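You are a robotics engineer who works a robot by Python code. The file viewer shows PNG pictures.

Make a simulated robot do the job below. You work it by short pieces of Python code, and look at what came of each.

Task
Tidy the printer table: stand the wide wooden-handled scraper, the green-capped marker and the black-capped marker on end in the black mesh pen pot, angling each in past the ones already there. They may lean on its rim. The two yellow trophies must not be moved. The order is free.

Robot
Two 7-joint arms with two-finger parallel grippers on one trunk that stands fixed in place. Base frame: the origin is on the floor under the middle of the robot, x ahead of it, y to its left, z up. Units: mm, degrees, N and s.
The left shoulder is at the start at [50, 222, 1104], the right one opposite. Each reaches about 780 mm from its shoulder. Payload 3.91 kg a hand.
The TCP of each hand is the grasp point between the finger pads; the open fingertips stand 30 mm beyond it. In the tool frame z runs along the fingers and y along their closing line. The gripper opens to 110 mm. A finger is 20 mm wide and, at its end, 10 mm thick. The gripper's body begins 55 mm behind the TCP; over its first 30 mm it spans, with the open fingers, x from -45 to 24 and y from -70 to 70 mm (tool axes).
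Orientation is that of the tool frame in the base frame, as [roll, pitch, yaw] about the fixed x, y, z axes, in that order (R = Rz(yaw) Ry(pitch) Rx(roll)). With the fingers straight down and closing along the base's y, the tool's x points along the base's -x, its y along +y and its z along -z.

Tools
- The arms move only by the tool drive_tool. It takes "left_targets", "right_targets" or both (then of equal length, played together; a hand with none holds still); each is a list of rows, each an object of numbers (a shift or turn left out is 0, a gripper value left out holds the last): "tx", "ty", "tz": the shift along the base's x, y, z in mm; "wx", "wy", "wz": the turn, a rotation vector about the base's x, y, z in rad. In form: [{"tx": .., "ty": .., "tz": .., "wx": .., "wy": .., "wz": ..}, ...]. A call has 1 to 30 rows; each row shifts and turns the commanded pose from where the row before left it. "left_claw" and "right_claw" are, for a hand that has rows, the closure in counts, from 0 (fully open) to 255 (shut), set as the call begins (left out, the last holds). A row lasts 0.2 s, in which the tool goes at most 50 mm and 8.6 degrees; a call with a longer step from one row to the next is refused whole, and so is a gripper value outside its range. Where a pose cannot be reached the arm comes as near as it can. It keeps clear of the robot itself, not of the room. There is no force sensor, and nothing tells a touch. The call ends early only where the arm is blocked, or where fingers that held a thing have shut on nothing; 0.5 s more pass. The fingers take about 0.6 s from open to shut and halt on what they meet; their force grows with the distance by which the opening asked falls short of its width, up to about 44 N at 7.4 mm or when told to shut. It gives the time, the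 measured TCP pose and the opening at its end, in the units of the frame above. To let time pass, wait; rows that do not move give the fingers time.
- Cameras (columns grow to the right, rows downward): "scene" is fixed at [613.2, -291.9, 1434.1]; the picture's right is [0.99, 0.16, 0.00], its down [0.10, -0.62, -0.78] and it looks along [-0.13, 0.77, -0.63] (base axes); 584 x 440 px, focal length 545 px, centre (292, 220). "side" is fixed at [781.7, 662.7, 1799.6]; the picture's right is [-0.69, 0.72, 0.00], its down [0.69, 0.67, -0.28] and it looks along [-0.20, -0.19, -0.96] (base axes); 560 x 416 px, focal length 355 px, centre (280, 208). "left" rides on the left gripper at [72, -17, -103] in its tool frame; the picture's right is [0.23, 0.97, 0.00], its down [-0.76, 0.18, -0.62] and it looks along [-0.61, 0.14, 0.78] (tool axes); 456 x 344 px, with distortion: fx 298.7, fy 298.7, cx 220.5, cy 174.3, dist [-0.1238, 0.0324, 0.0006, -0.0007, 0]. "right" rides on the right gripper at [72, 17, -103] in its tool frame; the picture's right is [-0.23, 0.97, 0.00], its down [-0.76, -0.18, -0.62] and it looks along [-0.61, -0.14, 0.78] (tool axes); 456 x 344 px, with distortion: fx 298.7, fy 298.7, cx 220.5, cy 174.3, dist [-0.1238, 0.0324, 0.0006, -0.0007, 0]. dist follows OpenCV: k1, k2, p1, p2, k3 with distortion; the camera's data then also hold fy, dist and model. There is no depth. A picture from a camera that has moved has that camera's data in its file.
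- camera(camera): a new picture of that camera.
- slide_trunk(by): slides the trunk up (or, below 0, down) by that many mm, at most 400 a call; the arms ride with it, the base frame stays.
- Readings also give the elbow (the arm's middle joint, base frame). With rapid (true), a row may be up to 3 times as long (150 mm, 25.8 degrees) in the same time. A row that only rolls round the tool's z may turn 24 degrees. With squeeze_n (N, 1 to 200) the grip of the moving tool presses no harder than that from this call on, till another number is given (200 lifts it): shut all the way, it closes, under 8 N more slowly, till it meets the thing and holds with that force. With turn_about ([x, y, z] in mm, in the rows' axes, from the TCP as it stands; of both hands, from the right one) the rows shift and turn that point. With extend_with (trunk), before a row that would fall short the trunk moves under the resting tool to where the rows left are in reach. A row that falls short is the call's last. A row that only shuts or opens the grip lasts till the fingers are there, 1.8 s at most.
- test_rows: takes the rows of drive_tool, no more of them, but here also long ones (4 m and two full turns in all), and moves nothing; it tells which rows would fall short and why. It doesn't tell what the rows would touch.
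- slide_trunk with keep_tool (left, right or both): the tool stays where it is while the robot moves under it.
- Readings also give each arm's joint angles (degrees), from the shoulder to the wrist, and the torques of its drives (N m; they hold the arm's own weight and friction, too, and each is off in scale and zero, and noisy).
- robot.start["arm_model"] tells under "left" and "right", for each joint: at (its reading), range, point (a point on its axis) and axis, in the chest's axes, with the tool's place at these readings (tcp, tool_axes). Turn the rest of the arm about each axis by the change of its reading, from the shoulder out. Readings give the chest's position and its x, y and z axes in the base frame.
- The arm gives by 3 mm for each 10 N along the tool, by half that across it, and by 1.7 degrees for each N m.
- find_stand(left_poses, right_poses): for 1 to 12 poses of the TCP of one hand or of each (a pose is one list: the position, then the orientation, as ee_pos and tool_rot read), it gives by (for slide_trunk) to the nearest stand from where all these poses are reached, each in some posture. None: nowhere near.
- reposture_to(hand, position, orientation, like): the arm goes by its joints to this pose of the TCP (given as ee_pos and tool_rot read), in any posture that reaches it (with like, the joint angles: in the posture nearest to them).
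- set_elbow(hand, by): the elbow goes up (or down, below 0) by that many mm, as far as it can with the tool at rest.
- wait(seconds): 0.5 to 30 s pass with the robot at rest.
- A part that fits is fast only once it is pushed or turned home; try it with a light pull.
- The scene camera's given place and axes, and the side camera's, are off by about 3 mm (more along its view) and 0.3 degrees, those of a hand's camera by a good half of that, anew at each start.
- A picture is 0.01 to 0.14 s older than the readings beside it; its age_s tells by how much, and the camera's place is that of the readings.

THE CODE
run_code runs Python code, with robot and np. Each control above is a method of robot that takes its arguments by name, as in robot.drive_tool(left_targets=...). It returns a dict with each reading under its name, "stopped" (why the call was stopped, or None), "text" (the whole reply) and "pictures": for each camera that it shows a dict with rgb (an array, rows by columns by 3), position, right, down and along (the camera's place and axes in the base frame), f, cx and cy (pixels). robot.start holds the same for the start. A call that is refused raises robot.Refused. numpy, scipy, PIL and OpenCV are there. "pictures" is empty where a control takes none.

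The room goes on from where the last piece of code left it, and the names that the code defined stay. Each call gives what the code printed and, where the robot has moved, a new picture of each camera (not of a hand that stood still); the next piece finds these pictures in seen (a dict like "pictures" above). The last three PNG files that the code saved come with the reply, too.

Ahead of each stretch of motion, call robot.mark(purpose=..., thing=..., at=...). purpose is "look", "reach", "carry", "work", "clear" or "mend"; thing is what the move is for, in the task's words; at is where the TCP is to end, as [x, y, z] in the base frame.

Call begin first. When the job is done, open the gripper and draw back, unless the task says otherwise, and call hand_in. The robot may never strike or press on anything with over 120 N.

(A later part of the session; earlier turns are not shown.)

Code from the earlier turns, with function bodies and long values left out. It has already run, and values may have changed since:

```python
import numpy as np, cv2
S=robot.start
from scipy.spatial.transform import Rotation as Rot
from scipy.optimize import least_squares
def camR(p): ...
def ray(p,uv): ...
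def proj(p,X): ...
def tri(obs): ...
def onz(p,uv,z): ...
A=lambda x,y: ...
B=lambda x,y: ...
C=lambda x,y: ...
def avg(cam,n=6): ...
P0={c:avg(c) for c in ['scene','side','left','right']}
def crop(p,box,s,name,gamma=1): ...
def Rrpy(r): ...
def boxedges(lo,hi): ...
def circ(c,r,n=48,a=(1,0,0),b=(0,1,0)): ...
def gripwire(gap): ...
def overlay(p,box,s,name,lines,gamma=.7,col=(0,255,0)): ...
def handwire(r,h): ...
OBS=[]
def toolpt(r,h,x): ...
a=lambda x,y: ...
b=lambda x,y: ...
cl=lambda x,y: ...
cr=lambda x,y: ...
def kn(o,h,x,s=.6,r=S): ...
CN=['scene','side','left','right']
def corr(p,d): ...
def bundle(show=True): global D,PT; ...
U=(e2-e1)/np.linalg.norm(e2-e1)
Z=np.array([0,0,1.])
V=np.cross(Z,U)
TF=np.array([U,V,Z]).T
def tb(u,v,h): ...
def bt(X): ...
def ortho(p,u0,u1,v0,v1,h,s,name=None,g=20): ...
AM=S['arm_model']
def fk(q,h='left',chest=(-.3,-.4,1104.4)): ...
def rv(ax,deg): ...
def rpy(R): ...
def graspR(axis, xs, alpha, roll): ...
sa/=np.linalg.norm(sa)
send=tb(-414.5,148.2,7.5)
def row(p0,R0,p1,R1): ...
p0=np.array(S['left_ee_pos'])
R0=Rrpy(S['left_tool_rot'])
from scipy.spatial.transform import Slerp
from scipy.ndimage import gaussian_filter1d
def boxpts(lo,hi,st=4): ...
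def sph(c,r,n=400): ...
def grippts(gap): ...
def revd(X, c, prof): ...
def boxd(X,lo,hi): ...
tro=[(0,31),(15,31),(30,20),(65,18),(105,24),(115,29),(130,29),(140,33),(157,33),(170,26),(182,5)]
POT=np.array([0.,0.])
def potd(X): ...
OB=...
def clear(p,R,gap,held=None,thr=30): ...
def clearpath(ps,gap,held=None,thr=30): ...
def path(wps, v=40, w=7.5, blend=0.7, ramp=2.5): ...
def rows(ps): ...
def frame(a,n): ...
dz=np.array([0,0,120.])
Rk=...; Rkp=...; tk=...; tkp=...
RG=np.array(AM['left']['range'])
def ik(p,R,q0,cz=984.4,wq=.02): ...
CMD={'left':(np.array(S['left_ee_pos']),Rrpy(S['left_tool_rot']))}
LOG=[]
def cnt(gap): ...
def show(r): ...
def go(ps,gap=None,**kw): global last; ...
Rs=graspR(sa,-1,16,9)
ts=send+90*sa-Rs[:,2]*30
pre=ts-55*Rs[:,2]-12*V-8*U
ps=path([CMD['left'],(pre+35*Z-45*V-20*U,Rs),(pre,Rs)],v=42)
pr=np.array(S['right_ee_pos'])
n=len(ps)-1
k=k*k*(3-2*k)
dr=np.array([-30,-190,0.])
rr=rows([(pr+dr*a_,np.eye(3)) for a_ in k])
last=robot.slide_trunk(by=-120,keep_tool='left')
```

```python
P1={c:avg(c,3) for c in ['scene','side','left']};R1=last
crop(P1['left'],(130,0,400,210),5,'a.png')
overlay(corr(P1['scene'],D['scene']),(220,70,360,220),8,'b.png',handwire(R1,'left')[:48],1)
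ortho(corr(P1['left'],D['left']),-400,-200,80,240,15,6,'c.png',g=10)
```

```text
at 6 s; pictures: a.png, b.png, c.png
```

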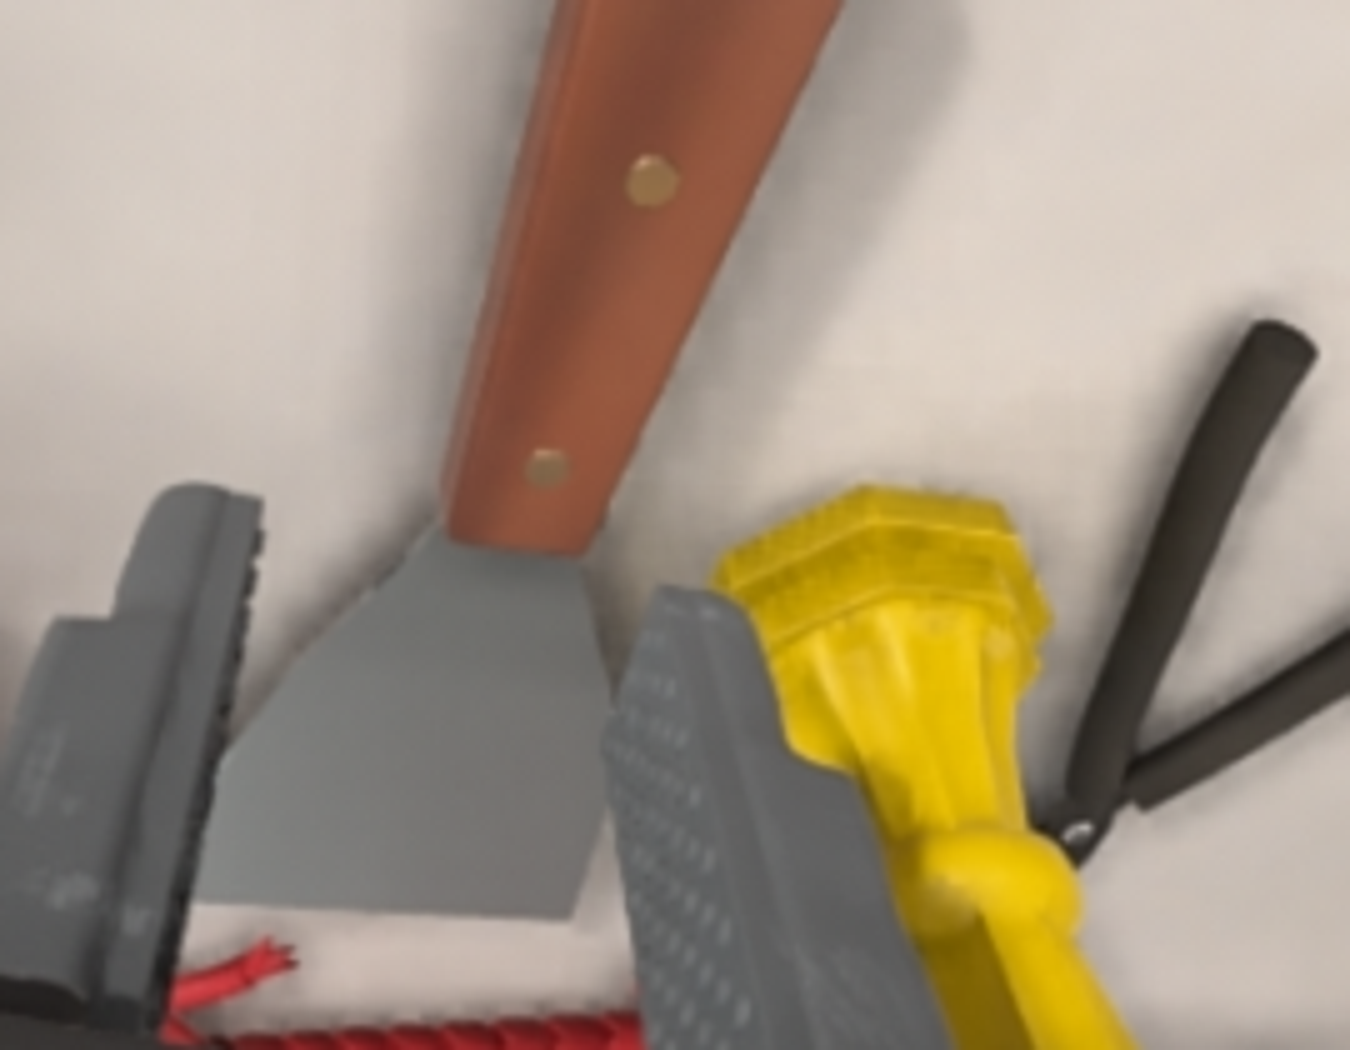

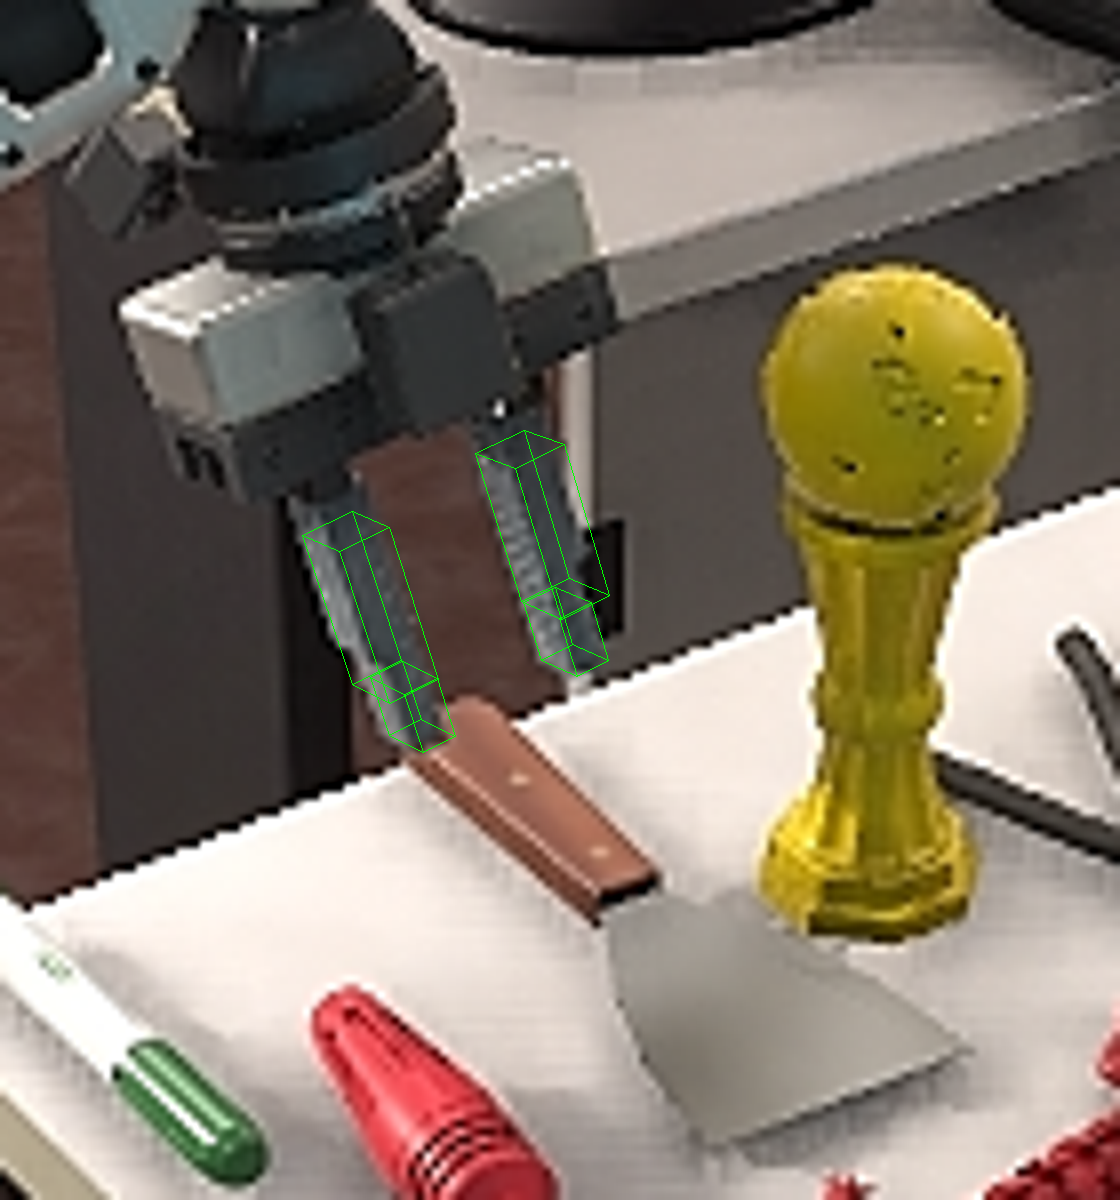

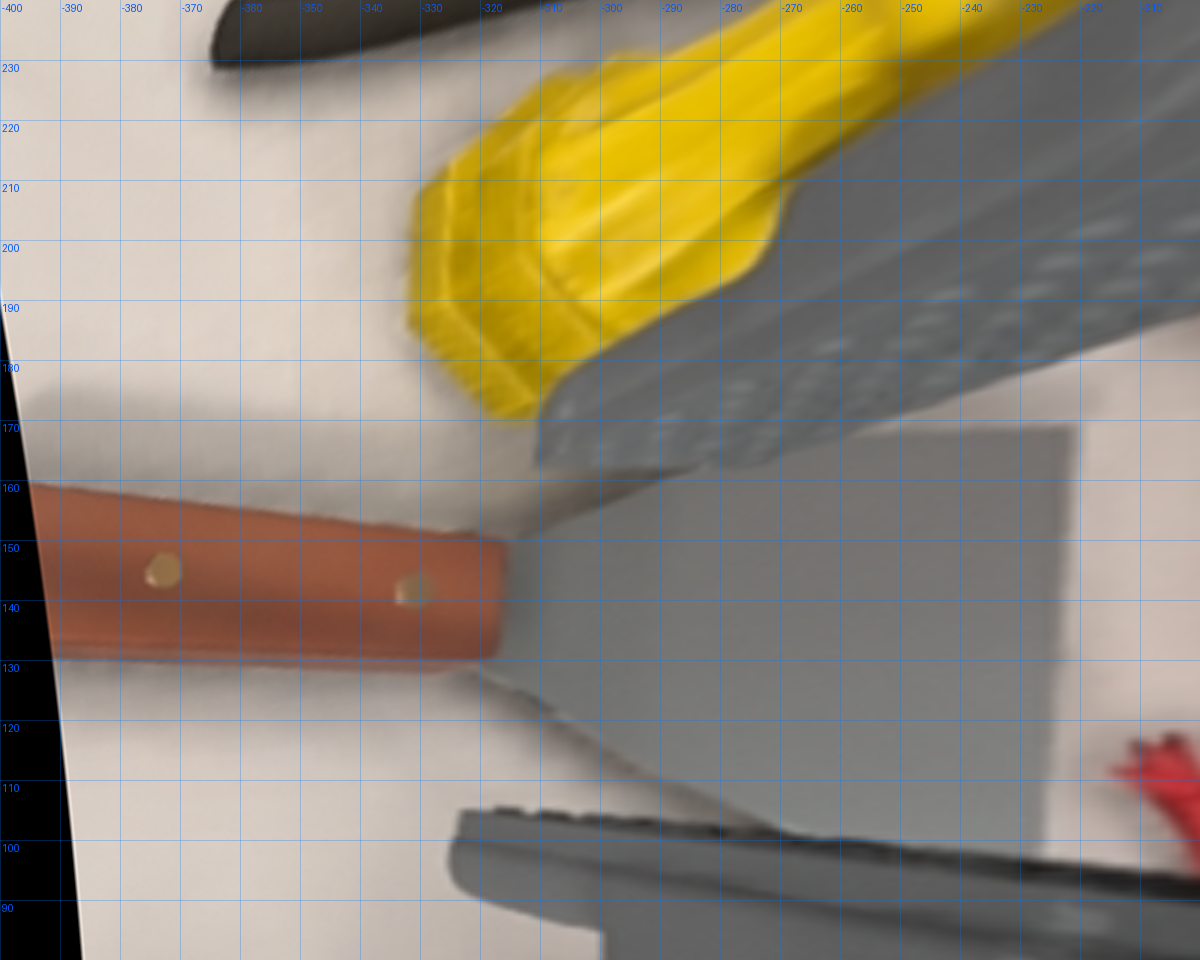

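```python
l1=lambda x,y:np.array([130+x/5,y/5]);s1=lambda x,y:np.array([220+x/8,70+y/8])
OBS+=[('left',P1['left'],l1(652,181),'rivet',1),('left',P1['left'],l1(547,467),'rivet2',1),('left',P1['left'],l1(571,920),'blade c2',1),
 ('scene',P1['scene'],s1(520,778),'rivet',.4),('scene',P1['scene'],s1(599,852),'rivet2',.4),('scene',P1['scene'],s1(973,1049),'blade c2',.5)]
bundle(False)
for c in CN: print(c,np.round(D[c],2))
for n in PT: print(n,np.round(bt(PT[n]),1))
Q={c:corr(P0[c],D[c]) for c in CN};Q1={c:corr(P1[c],D[c]) for c in P1}
for z in (748,750,752):
    print(z,[np.round(bt(onz(Q1['left'],l1(*a_),z))[:2],1).tolist() for a_ in [(724,552),(866,484),(1001,502)]],[np.round(bt(onz(Q1['scene'],s1(*a_),z))[:2],1).tolist() for a_ in [(762,900),(806,934),(894,941),(966,917)]])
```

```text
scene [ 1.16  3.21  3.23 -0.32 -0.07 -0.01]
side [-1.4  -1.24 -1.12  0.26 -0.06 -0.39]
left [-0.72  0.14  1.05  0.02  0.1  -0.02]
right [-1.79  0.44  0.76 -0.   -0.04 -0.05]
blade c1 [-217.2   93.6    8.1]
blade c2 [-210.3  172.8    7.5]
can top [ 98.8  85.4 171.9]
corner [-421.1  -33.3   -6.5]
g cap end [-279.1   -5.2    8.7]
g junction [-325.8   -4.3    8.9]
g tail [-412.8   -4.    11.5]
handle end [-414.7  147.9   10.8]
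handle front [-315.1  141.3    9. ]
k cap end [211.6  -7.6  12.3]
k junction [163.9  -7.6  10.7]
k tail [76.7 -5.3  9.5]
nozzle [-193.3   26.5   16.3]
pot bot [ 0.3 -0.7  5.7]
pot rim [-0.5  0.2 93.6]
rivet [-371.7  145.6   13.4]
rivet2 [-330.1  141.9   13.6]
tail [-56.5  -5.7   7.6]
trophy ball [-291.2  204.6  148.2]
748 [[-302.5, 178.3], [-318.3, 196.4], [-316.9, 220.0]] [[-303.8, 177.6], [-284.4, 177.4], [-268.0, 194.4], [-265.1, 217.2]]
750 [[-304.3, 177.3], [-319.9, 195.2], [-318.6, 218.5]] [[-301.6, 175.8], [-282.2, 175.6], [-265.9, 192.6], [-263.0, 215.2]]
752 [[-306.2, 176.3], [-321.6, 194.0], [-320.3, 217.0]] [[-299.4, 174.0], [-280.1, 173.8], [-263.8, 190.7], [-260.9, 213.3]]
at 6 s; pictures: none, as the robot has not moved
```

```python
sa=tb(-213.75,133.2,0)-tb(-371.7,145.5,0);sa/=np.linalg.norm(sa);sj=tb(-314.5,140.8,6.7)
Rs=graspR(sa,-1,16,9);gs=sj-9*sa;ts=gs-Rs[:,2]*31
print(clear(ts,Rs,35),np.linalg.norm(ts-190*Rs[:,2]-np.r_[49.1,221.8,982.4]))
CMD['left']=(np.array(last['left_ee_pos']),Rrpy(last['left_tool_rot']))
ps=path([CMD['left'],(ts-22*Rs[:,2]+1.5*V,Rs),(ts+.7*Z,Rs)],v=16,blend=.4)
print(len(ps),clearpath(ps,35))
for p,R in ps: print(np.round(bt(p+R@[10,-17.5,30]),1),np.round(bt(p+R@[10,17.5,30]),1))
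go(ps,35);
```

```text
{'fing-trophy': 12.2, 'fing-table': 0.6, 'body-trophy': 10.9} 580.7932511832381
8 {'body-trophy': (10.6, 6), 'fing-trophy': (12.3, 7), 'fing-table': (1.3, 7)}
[-359.5  107.2   54.7] [-357.1  141.7   60.1]
[-358.3  108.3   52.6] [-355.9  142.8   58. ]
[-354.6  111.7   46.3] [-352.1  146.1   51.7]
[-348.4  117.2   35.8] [-345.9  151.7   41.3]
[-342.5  122.3   25.1] [-339.8  156.8   30.6]
[-337.9  124.6   13.1] [-335.2  159.1   18.5]
[-335.4  125.1    5.4] [-332.8  159.6   10.9]
[-334.7  125.3    2.9] [-332.   159.8    8.4]
stopped None t 7.4 tcp(t) [-336.2  136.1   49. ] err(t) [-3.9 -1.4 12.2] [-0.11  0.31 -0.09] gap 34.6
[69.5, 59.6, -22.4, 25.5, 56.4, -91.6, -93.5] [1.66, -4.26, -0.84, 0.12, 0.45, -0.04, -0.04] [-0.6, -2.0, 983.0]
at 7 s; pictures: scene, left, side
```

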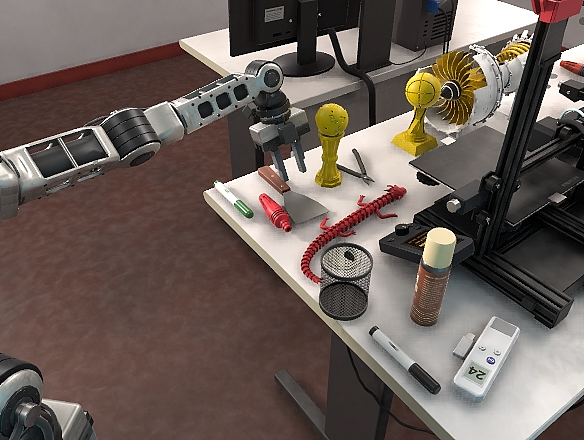

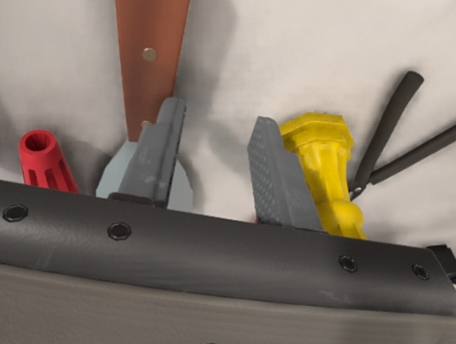

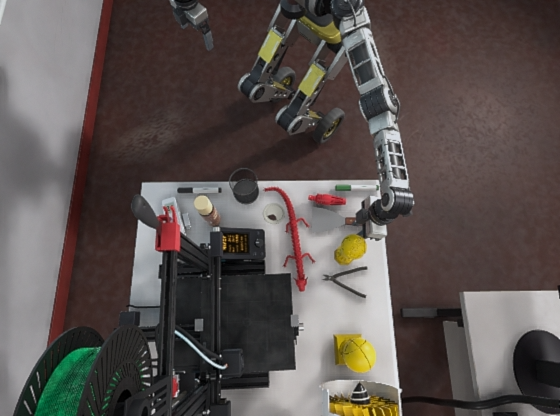

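```python
print(last['text'])
P2={c:avg(c,3) for c in ['scene','side','left']};R2=last;Q2={c:corr(P2[c],D[c]) for c in P2}
overlay(Q2['scene'],(220,90,360,240),8,'a.png',handwire(R2,'left')[:48],1)
ortho(Q2['left'],-400,-200,60,240,13.5,6,'b.png',g=10)
d=np.abs(P2['scene']['rgb'].astype(int)-P0['scene']['rgb']).clip(0,85).astype(np.uint8)*3
crop({'rgb':d},(190,60,470,280),4,'c.png')
```

```text
time_s: 7.4
left_ee_pos: [451.7, 665.8, 799.0]
left_tool_rot: [170.8, 15.5, 128.5]
left_finger_gap: 34.6
left_joint angles: [69.5, 59.6, -22.4, 25.5, 56.4, -91.6, -93.5]
left_joint torques: [1.66, -4.26, -0.84, 0.12, 0.45, -0.04, -0.04]
left_elbow: [206.6, 472.1, 944.0]
right_ee_pos: [364.7, -110.3, 902.9]
right_tool_rot: [179.8, 0.2, 180.0]
right_finger_gap: 110.0
right_joint angles: [101.7, 36.6, -81.2, 113.9, 105.2, -100.4, 79.4]
right_joint torques: [9.45, -0.55, 5.73, -0.36, 0.05, -0.11, -0.01]
right_elbow: [296.8, -386.4, 1036.1]
left joints allow a turn about the tool's z of: [80.0, -270.0]
trunk travel left (down, up): [-226.0, 257.0]
chest position: [-0.6, -2.0, 983.0]
chest axes: [[1.0, 0.0, 0.002], [0.0, 1.0, 0.002], [-0.002, -0.002, 1.0]]
at 7 s; pictures: a.png, b.png, c.png
```

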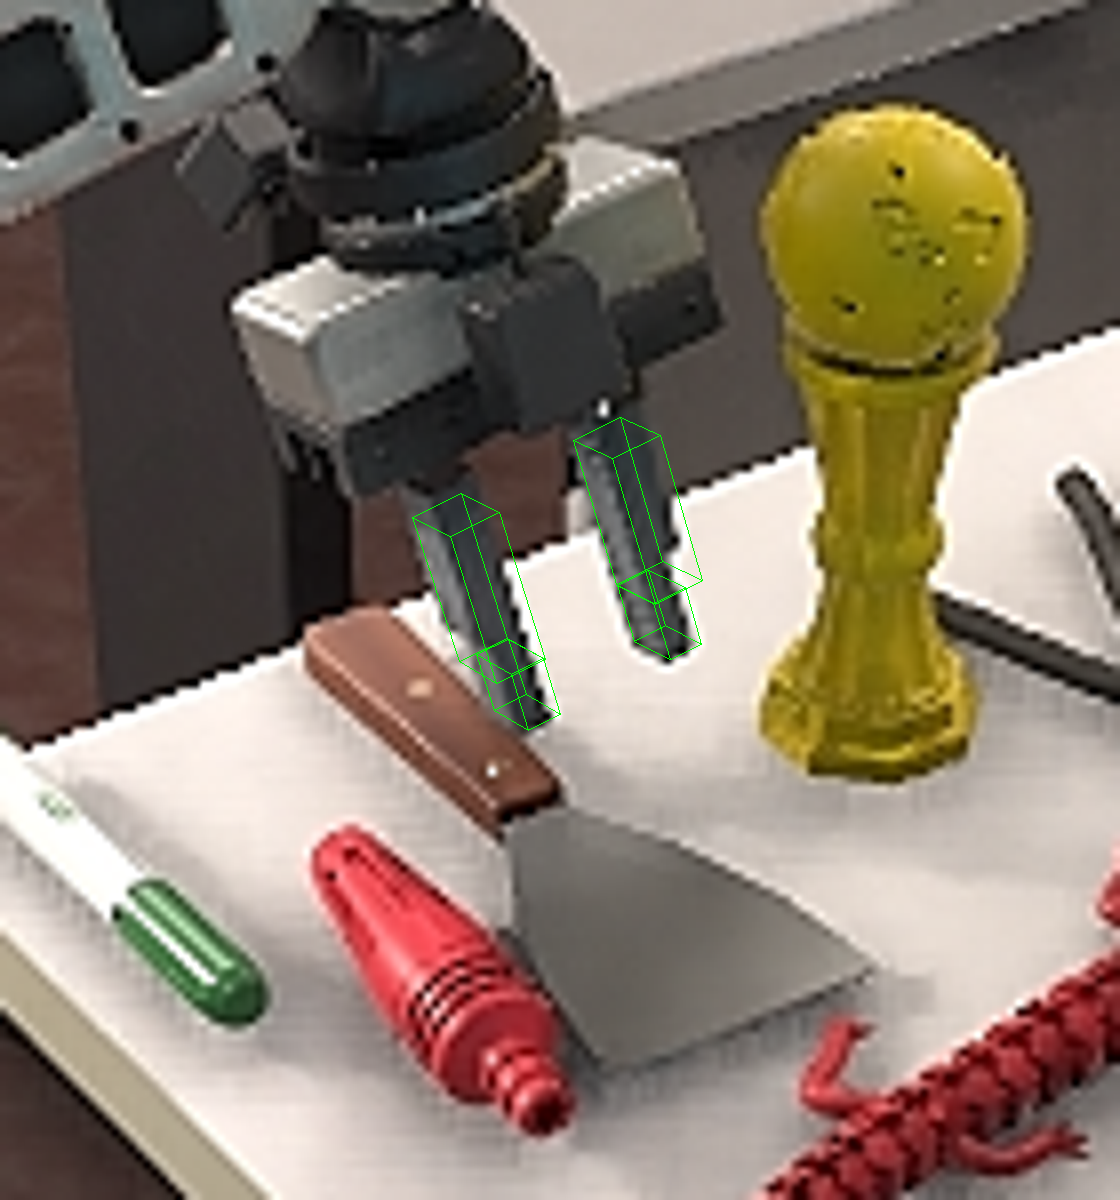

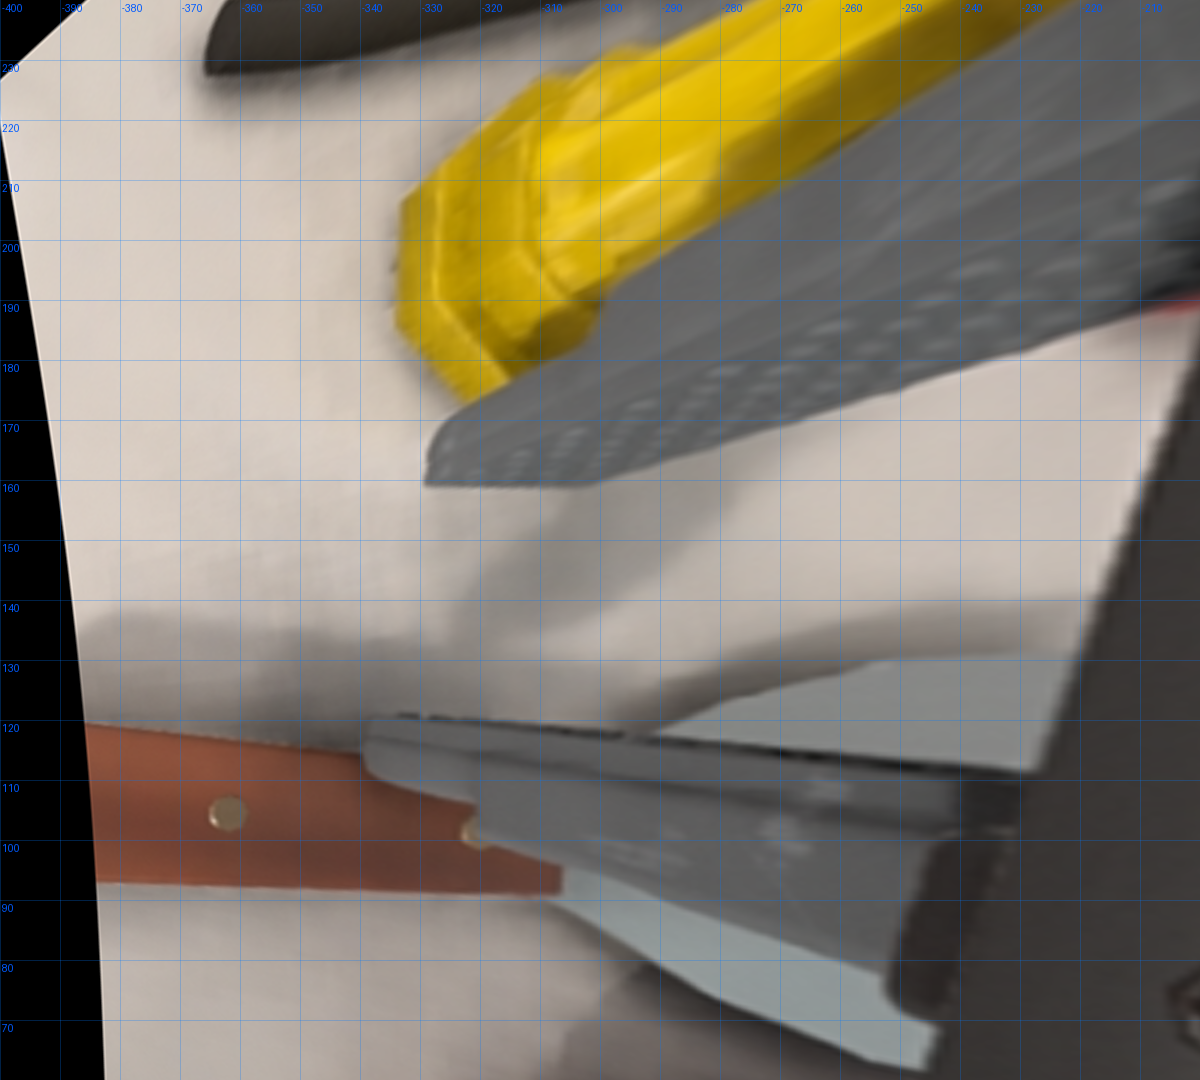

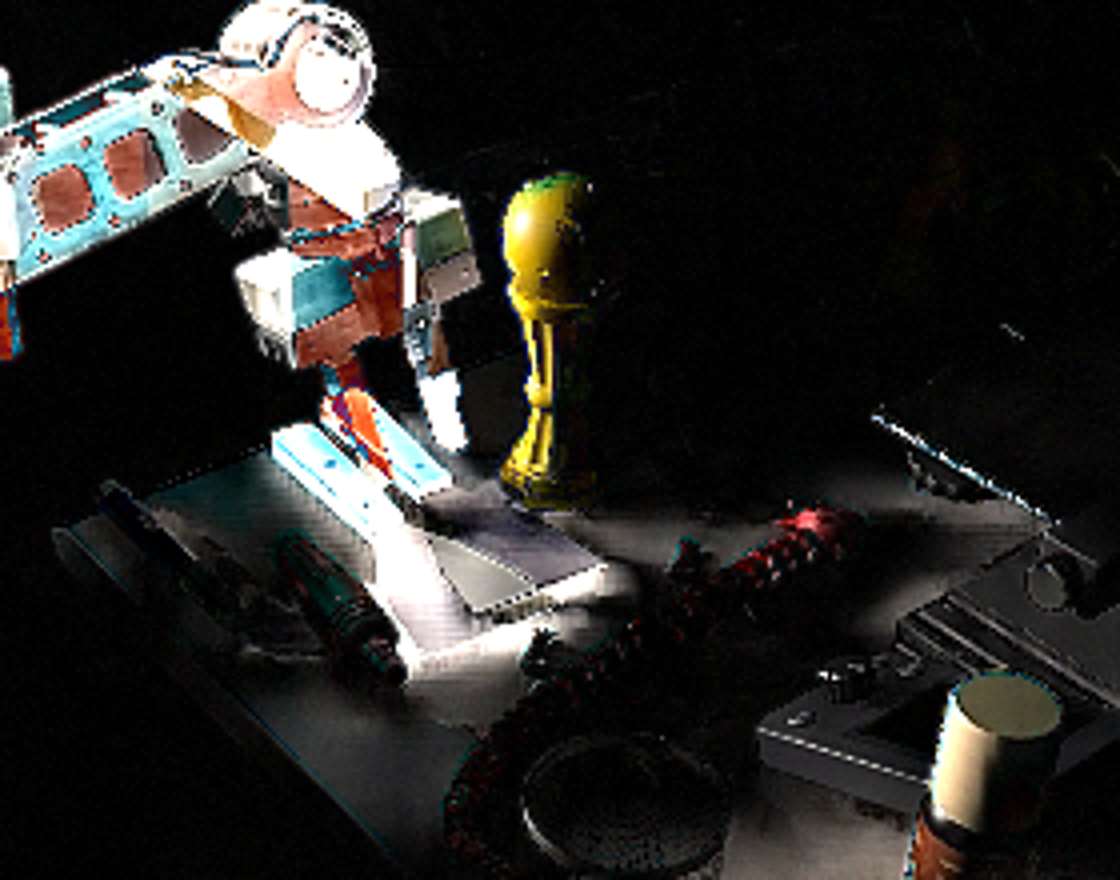

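```python
sj=tb(-304.9,100.0,6.7)
Rs=graspR(sa,-1,-25,0)
def tcp_for(R,toolpt_,world): return world-R@np.array(toolpt_,float)
ts=tcp_for(Rs,(-10,0,30),sj-3.5*sa+Z*(1.0-6.7))
print(bt(ts),clear(ts,Rs,40),np.linalg.norm(ts-190*Rs[:,2]-np.r_[49.1,221.8,982.4]))
pc,Rc=CMD['left']
pre=ts+32*Z
w1=(pc-28*Rc[:,2],Rc);w2=(w1[0]-30*V+8*Z+14*U,graspR(sa,-1,4,8))
ps=path([CMD['left'],w1,w2,(pre,Rs)],v=24,blend=.4)
print(len(ps),clearpath(ps,42))
Fp=frame(TF@[0,np.sin(.2),np.cos(.2)],-V);Rp=Fp@frame(sa,Z).T@Rs;jt=Rs.T@(sj-ts);tp_=tcp_for(Rp,jt,tb(0,19,102))
print(clear(tp_,Rp,30))
t=robot.test_rows(left_targets=rows([ps[0],w1,w2,(pre,Rs),(ts,Rs),(ts+60*Z,Rs),(tp_+110*Z,Rp),(tp_,Rp)]))['text'];print(t)
cp=clearpath(ps,42)
if t.startswith('every') and cp['body-trophy'][0]>9:
    robot.mark(purpose='mend',thing='wide wooden-handled scraper',at=[float(x) for x in ts])
    go(ps,42)
    ortho(corr(avg('left',2),D['left']),-400,-200,40,200,13.5,6,'b.png',g=10)
```

```text
[-304.78487855   99.99103518   32.41541623] {'fing-table': 1.0, 'fing-clutter': 9.1, 'body-trophy': 18.8} 564.1441711840331
11 {'fing-trophy': (9.3, 0), 'fing-table': (0.8, 0), 'body-trophy': (10.8, 0), 'fing-clutter': (14.2, 10)}
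{'fing-pot': 3.4}
every row is in reach
stopped None t 9.7 tcp(t) [-304.8  100.    64.7] err(t) [0.  0.1 0.3] [-0.2  -0.18 -0.23] gap 42.3
[71.8, 51.8, -41.8, 40.9, 32.1, -110.1, -75.5] [8.46, 4.81, 3.11, 1.92, -0.33, -0.1, -0.04] [-0.3, -0.5, 982.1]
at 10 s; pictures: scene, left, side, b.png
```

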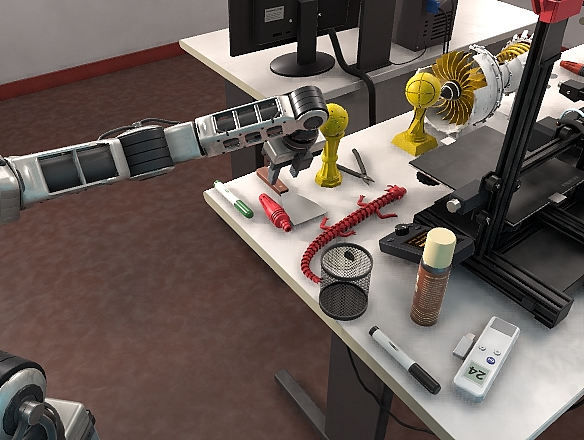

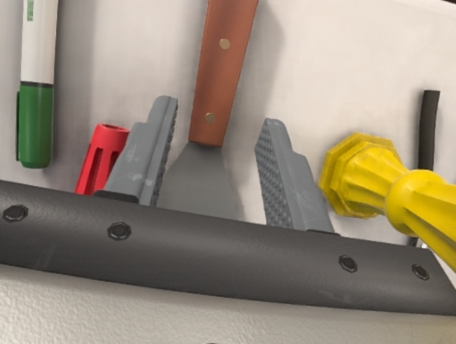

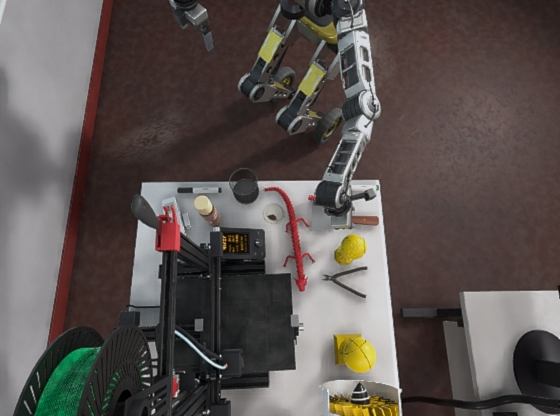

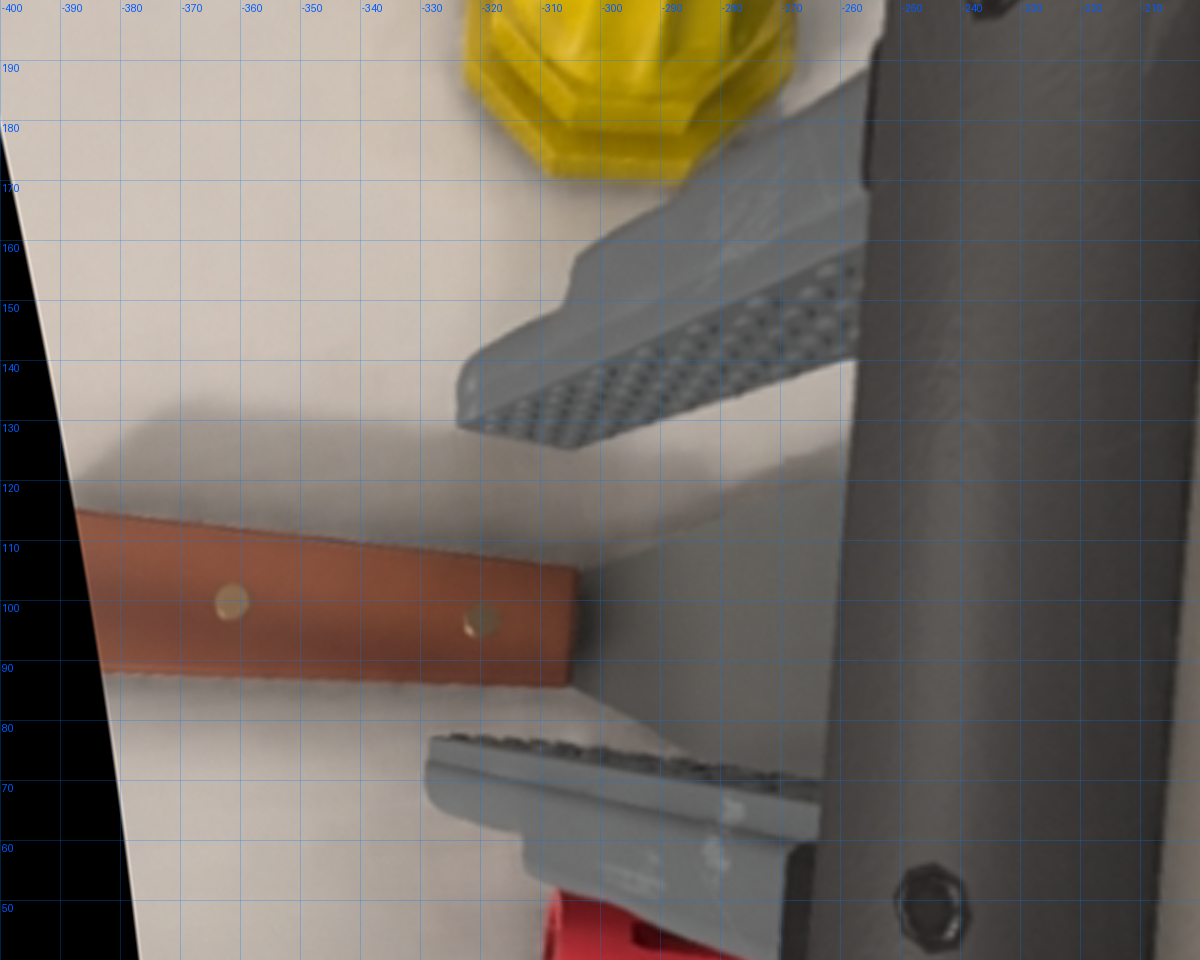

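```python
sj=tb(-304.4,97.0,6.7)
ts=tcp_for(Rs,(-10,0,30),sj-3.5*sa+Z*(0.9-6.7))
robot.mark(purpose='reach',thing='wide wooden-handled scraper',at=[float(x) for x in ts])
go(path([CMD['left'],(ts,Rs)],v=16,ramp=2),38)
err=np.array(last['left_ee_pos'])-ts
if np.linalg.norm(err)<2.5:
    go([CMD['left'],CMD['left']],0)
P3={c:avg(c,3) for c in ['scene','side','left']};R3=last;Q3={c:corr(P3[c],D[c]) for c in P3}
ortho(Q3['left'],-400,-240,20,200,13.5,6,'b.png',g=10)
crop(P3['scene'],(220,90,360,240),7,'a.png')
```

```text
stopped None t 10.9 tcp(t) [-303.9   96.9   31.5] err(t) [ 0.4 -0.1 -0.8] [-0.2  -0.18 -0.23] gap 38.3
[66.7, 52.1, -40.5, 42.5, 33.7, -107.5, -73.1] [8.3, 6.16, 3.35, 2.28, -0.29, -0.14, 0.01] [-0.4, -0.4, 982.1]
stopped None t 11.5 tcp(t) [-304.    96.8   31.6] err(t) [ 0.3 -0.2 -0.7] [-0.2  -0.18 -0.23] gap 21.1
[66.7, 52.1, -40.5, 42.5, 33.7, -107.5, -73.1] [8.22, 5.7, 2.94, 2.27, -0.28, -0.16, -0.05] [-0.4, -0.4, 982.1]
at 12 s; pictures: scene, left, side, b.png, a.png
```

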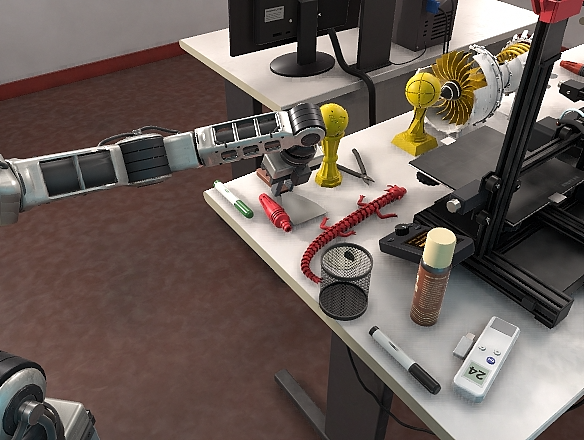

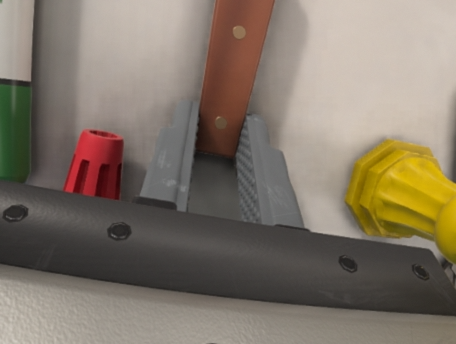

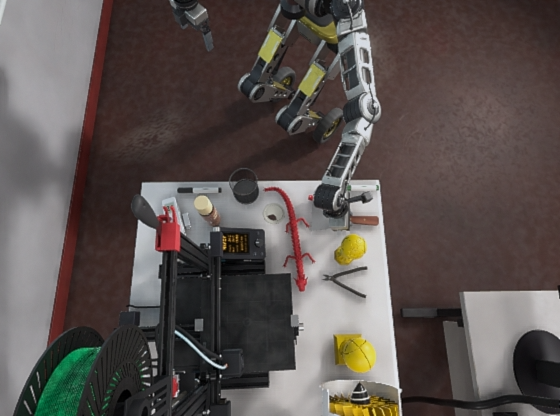

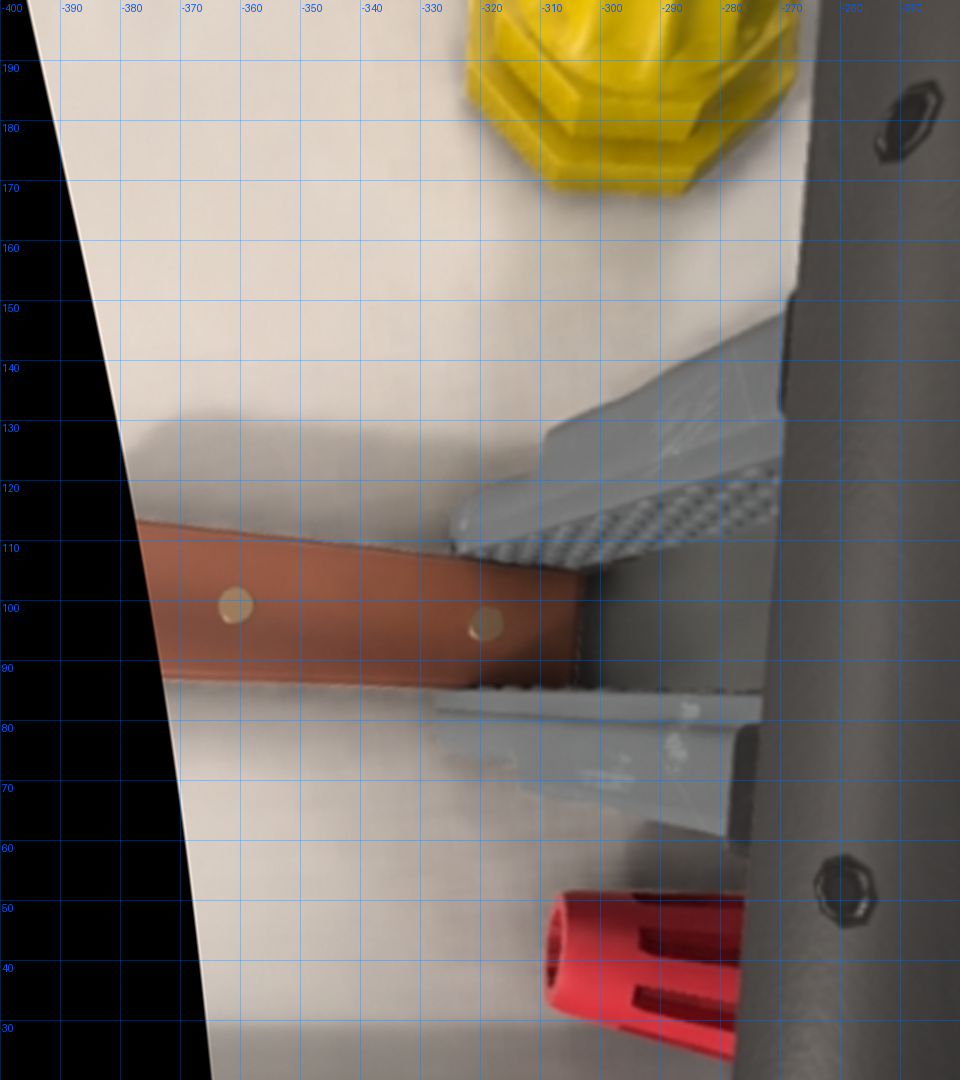

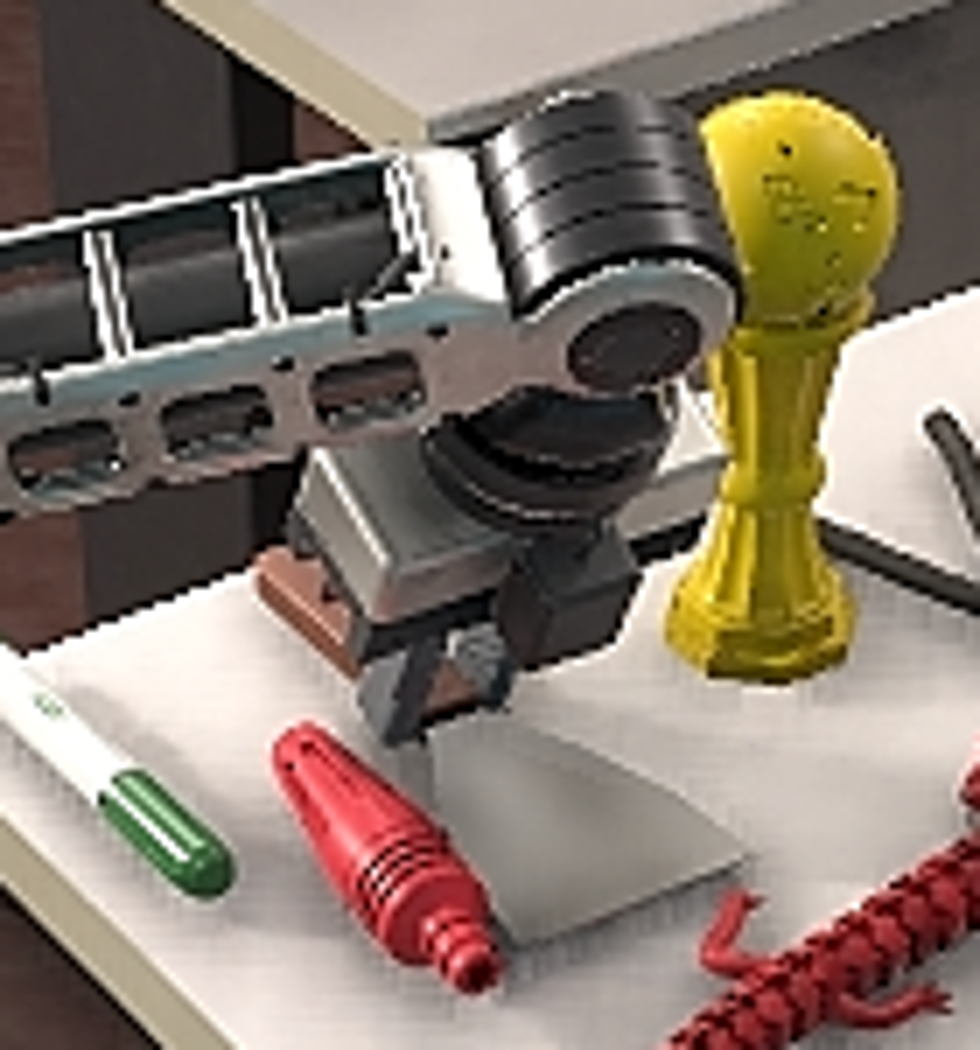

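```python
# scraper model: x along (0 at the neck), y across, z thickness
bl=np.array([(0,10.5),(20,20),(40,30),(60,36),(80,38.5),(101,40)])
def scrwire():
    o=[(x,y,0) for x,y in bl]+[(x,-y,0) for x,y in bl[::-1]]
    h=[(0,10.8),(-97,15),(-100,12),(-100,-12),(-97,-15),(0,-10.8),(0,10.8)]
    return [np.array(o,float)]+[np.array([(x,y,z) for x,y in h],float) for z in (-7,7)]
def dens(L,st=3): return np.vstack([np.linspace(a_,b_,max(2,int(np.linalg.norm(a_-b_)/st))) for l in L for a_,b_ in zip(l,l[1:])])
pg=np.array(R3['left_ee_pos']);Rg=Rrpy(R3['left_tool_rot'])
FsT=Rg.T@frame(sa,Z);jt=Rg.T@(tb(-303.8,96.8,6.6)-pg);print(jt)
HW=[l@FsT.T+jt for l in scrwire()];held=dens(HW)
def scrpose(u,v,h,lean):
    R=frame(TF@[0,np.sin(np.radians(lean)),np.cos(np.radians(lean))],-V)@FsT.T;return tcp_for(R,jt,tb(u,v,h)),R
over=scrpose(0,14,218,6)
pc,Rc=CMD['left']
sl=Slerp([0,1],Rot.from_matrix([Rc,over[1]]))
ps=path([CMD['left'],(pc+45*Z+6*V,Rc),(pc+115*Z-35*V+45*U,sl(.14).as_matrix()),(tb(-110,5,235),sl(.68).as_matrix()),over],v=38,w=7.8,blend=.4)
print(len(ps),clearpath(ps[1:],22,held))
for p,R in ps[:6]: print(np.round(bt(p),1))
robot.mark(purpose='carry',thing='wide wooden-handled scraper',at=[float(x) for x in scrpose(0,19,103,10)[0]])
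cp=clearpath(ps[1:],22,held)
assert min(v[0] for k,v in cp.items() if 'trophy' in k)>8
go(ps)
P4={c:avg(c,3) for c in ['scene','side','left']};R4=last;Q4={c:corr(P4[c],D[c]) for c in P4}
def heldwire(r,HW): return [l@Rrpy(r['left_tool_rot']).T+np.array(r['left_ee_pos']) for l in HW]
def potwire(): return [circ(tb(*POT,94),41.5),circ(tb(*POT,94),37),circ(tb(*POT,0),40)]
L=heldwire(R4,HW)+potwire()
overlay(Q4['scene'],(250,40,430,330),4,'a.png',L,1)
overlay(Q4['side'],(190,100,300,220),8,'b.png',L,1)
overlay(Q4['left'],(0,0,456,260),3,'c.png',L,1)
```

```text
[-10.62907937   0.10967764  22.6282196 ]
21 {'fing-table': (8.1, 0), 'fing-clutter': (16.2, 0), 'body-trophy': (15.9, 1), 'held-table': (7.5, 0), 'held-clutter': (0.0, 0), 'held-pot': (23.9, 17)}
[-304.3   97.    32.3]
[-304.3   97.9   39.5]
[-303.8  100.2   60.8]
[-294.3   93.8   92.1]
[-277.1   78.2  119.6]
[-259.6   63.7  144.2]
stopped None t 16.1 tcp(t) [ -0.5 -11.  219.3] err(t) [-0.5 -0.1 -1.2] [ 0.4   0.19 -0.38] gap 21.1
[77.8, 38.8, -57.0, 93.4, 17.3, -106.6, 69.3] [9.67, 1.48, 6.43, 1.07, -0.72, 0.32, -0.1] [-0.5, 0.2, 985.8]
at 16 s; pictures: scene, left, side, a.png, b.png, c.png
```

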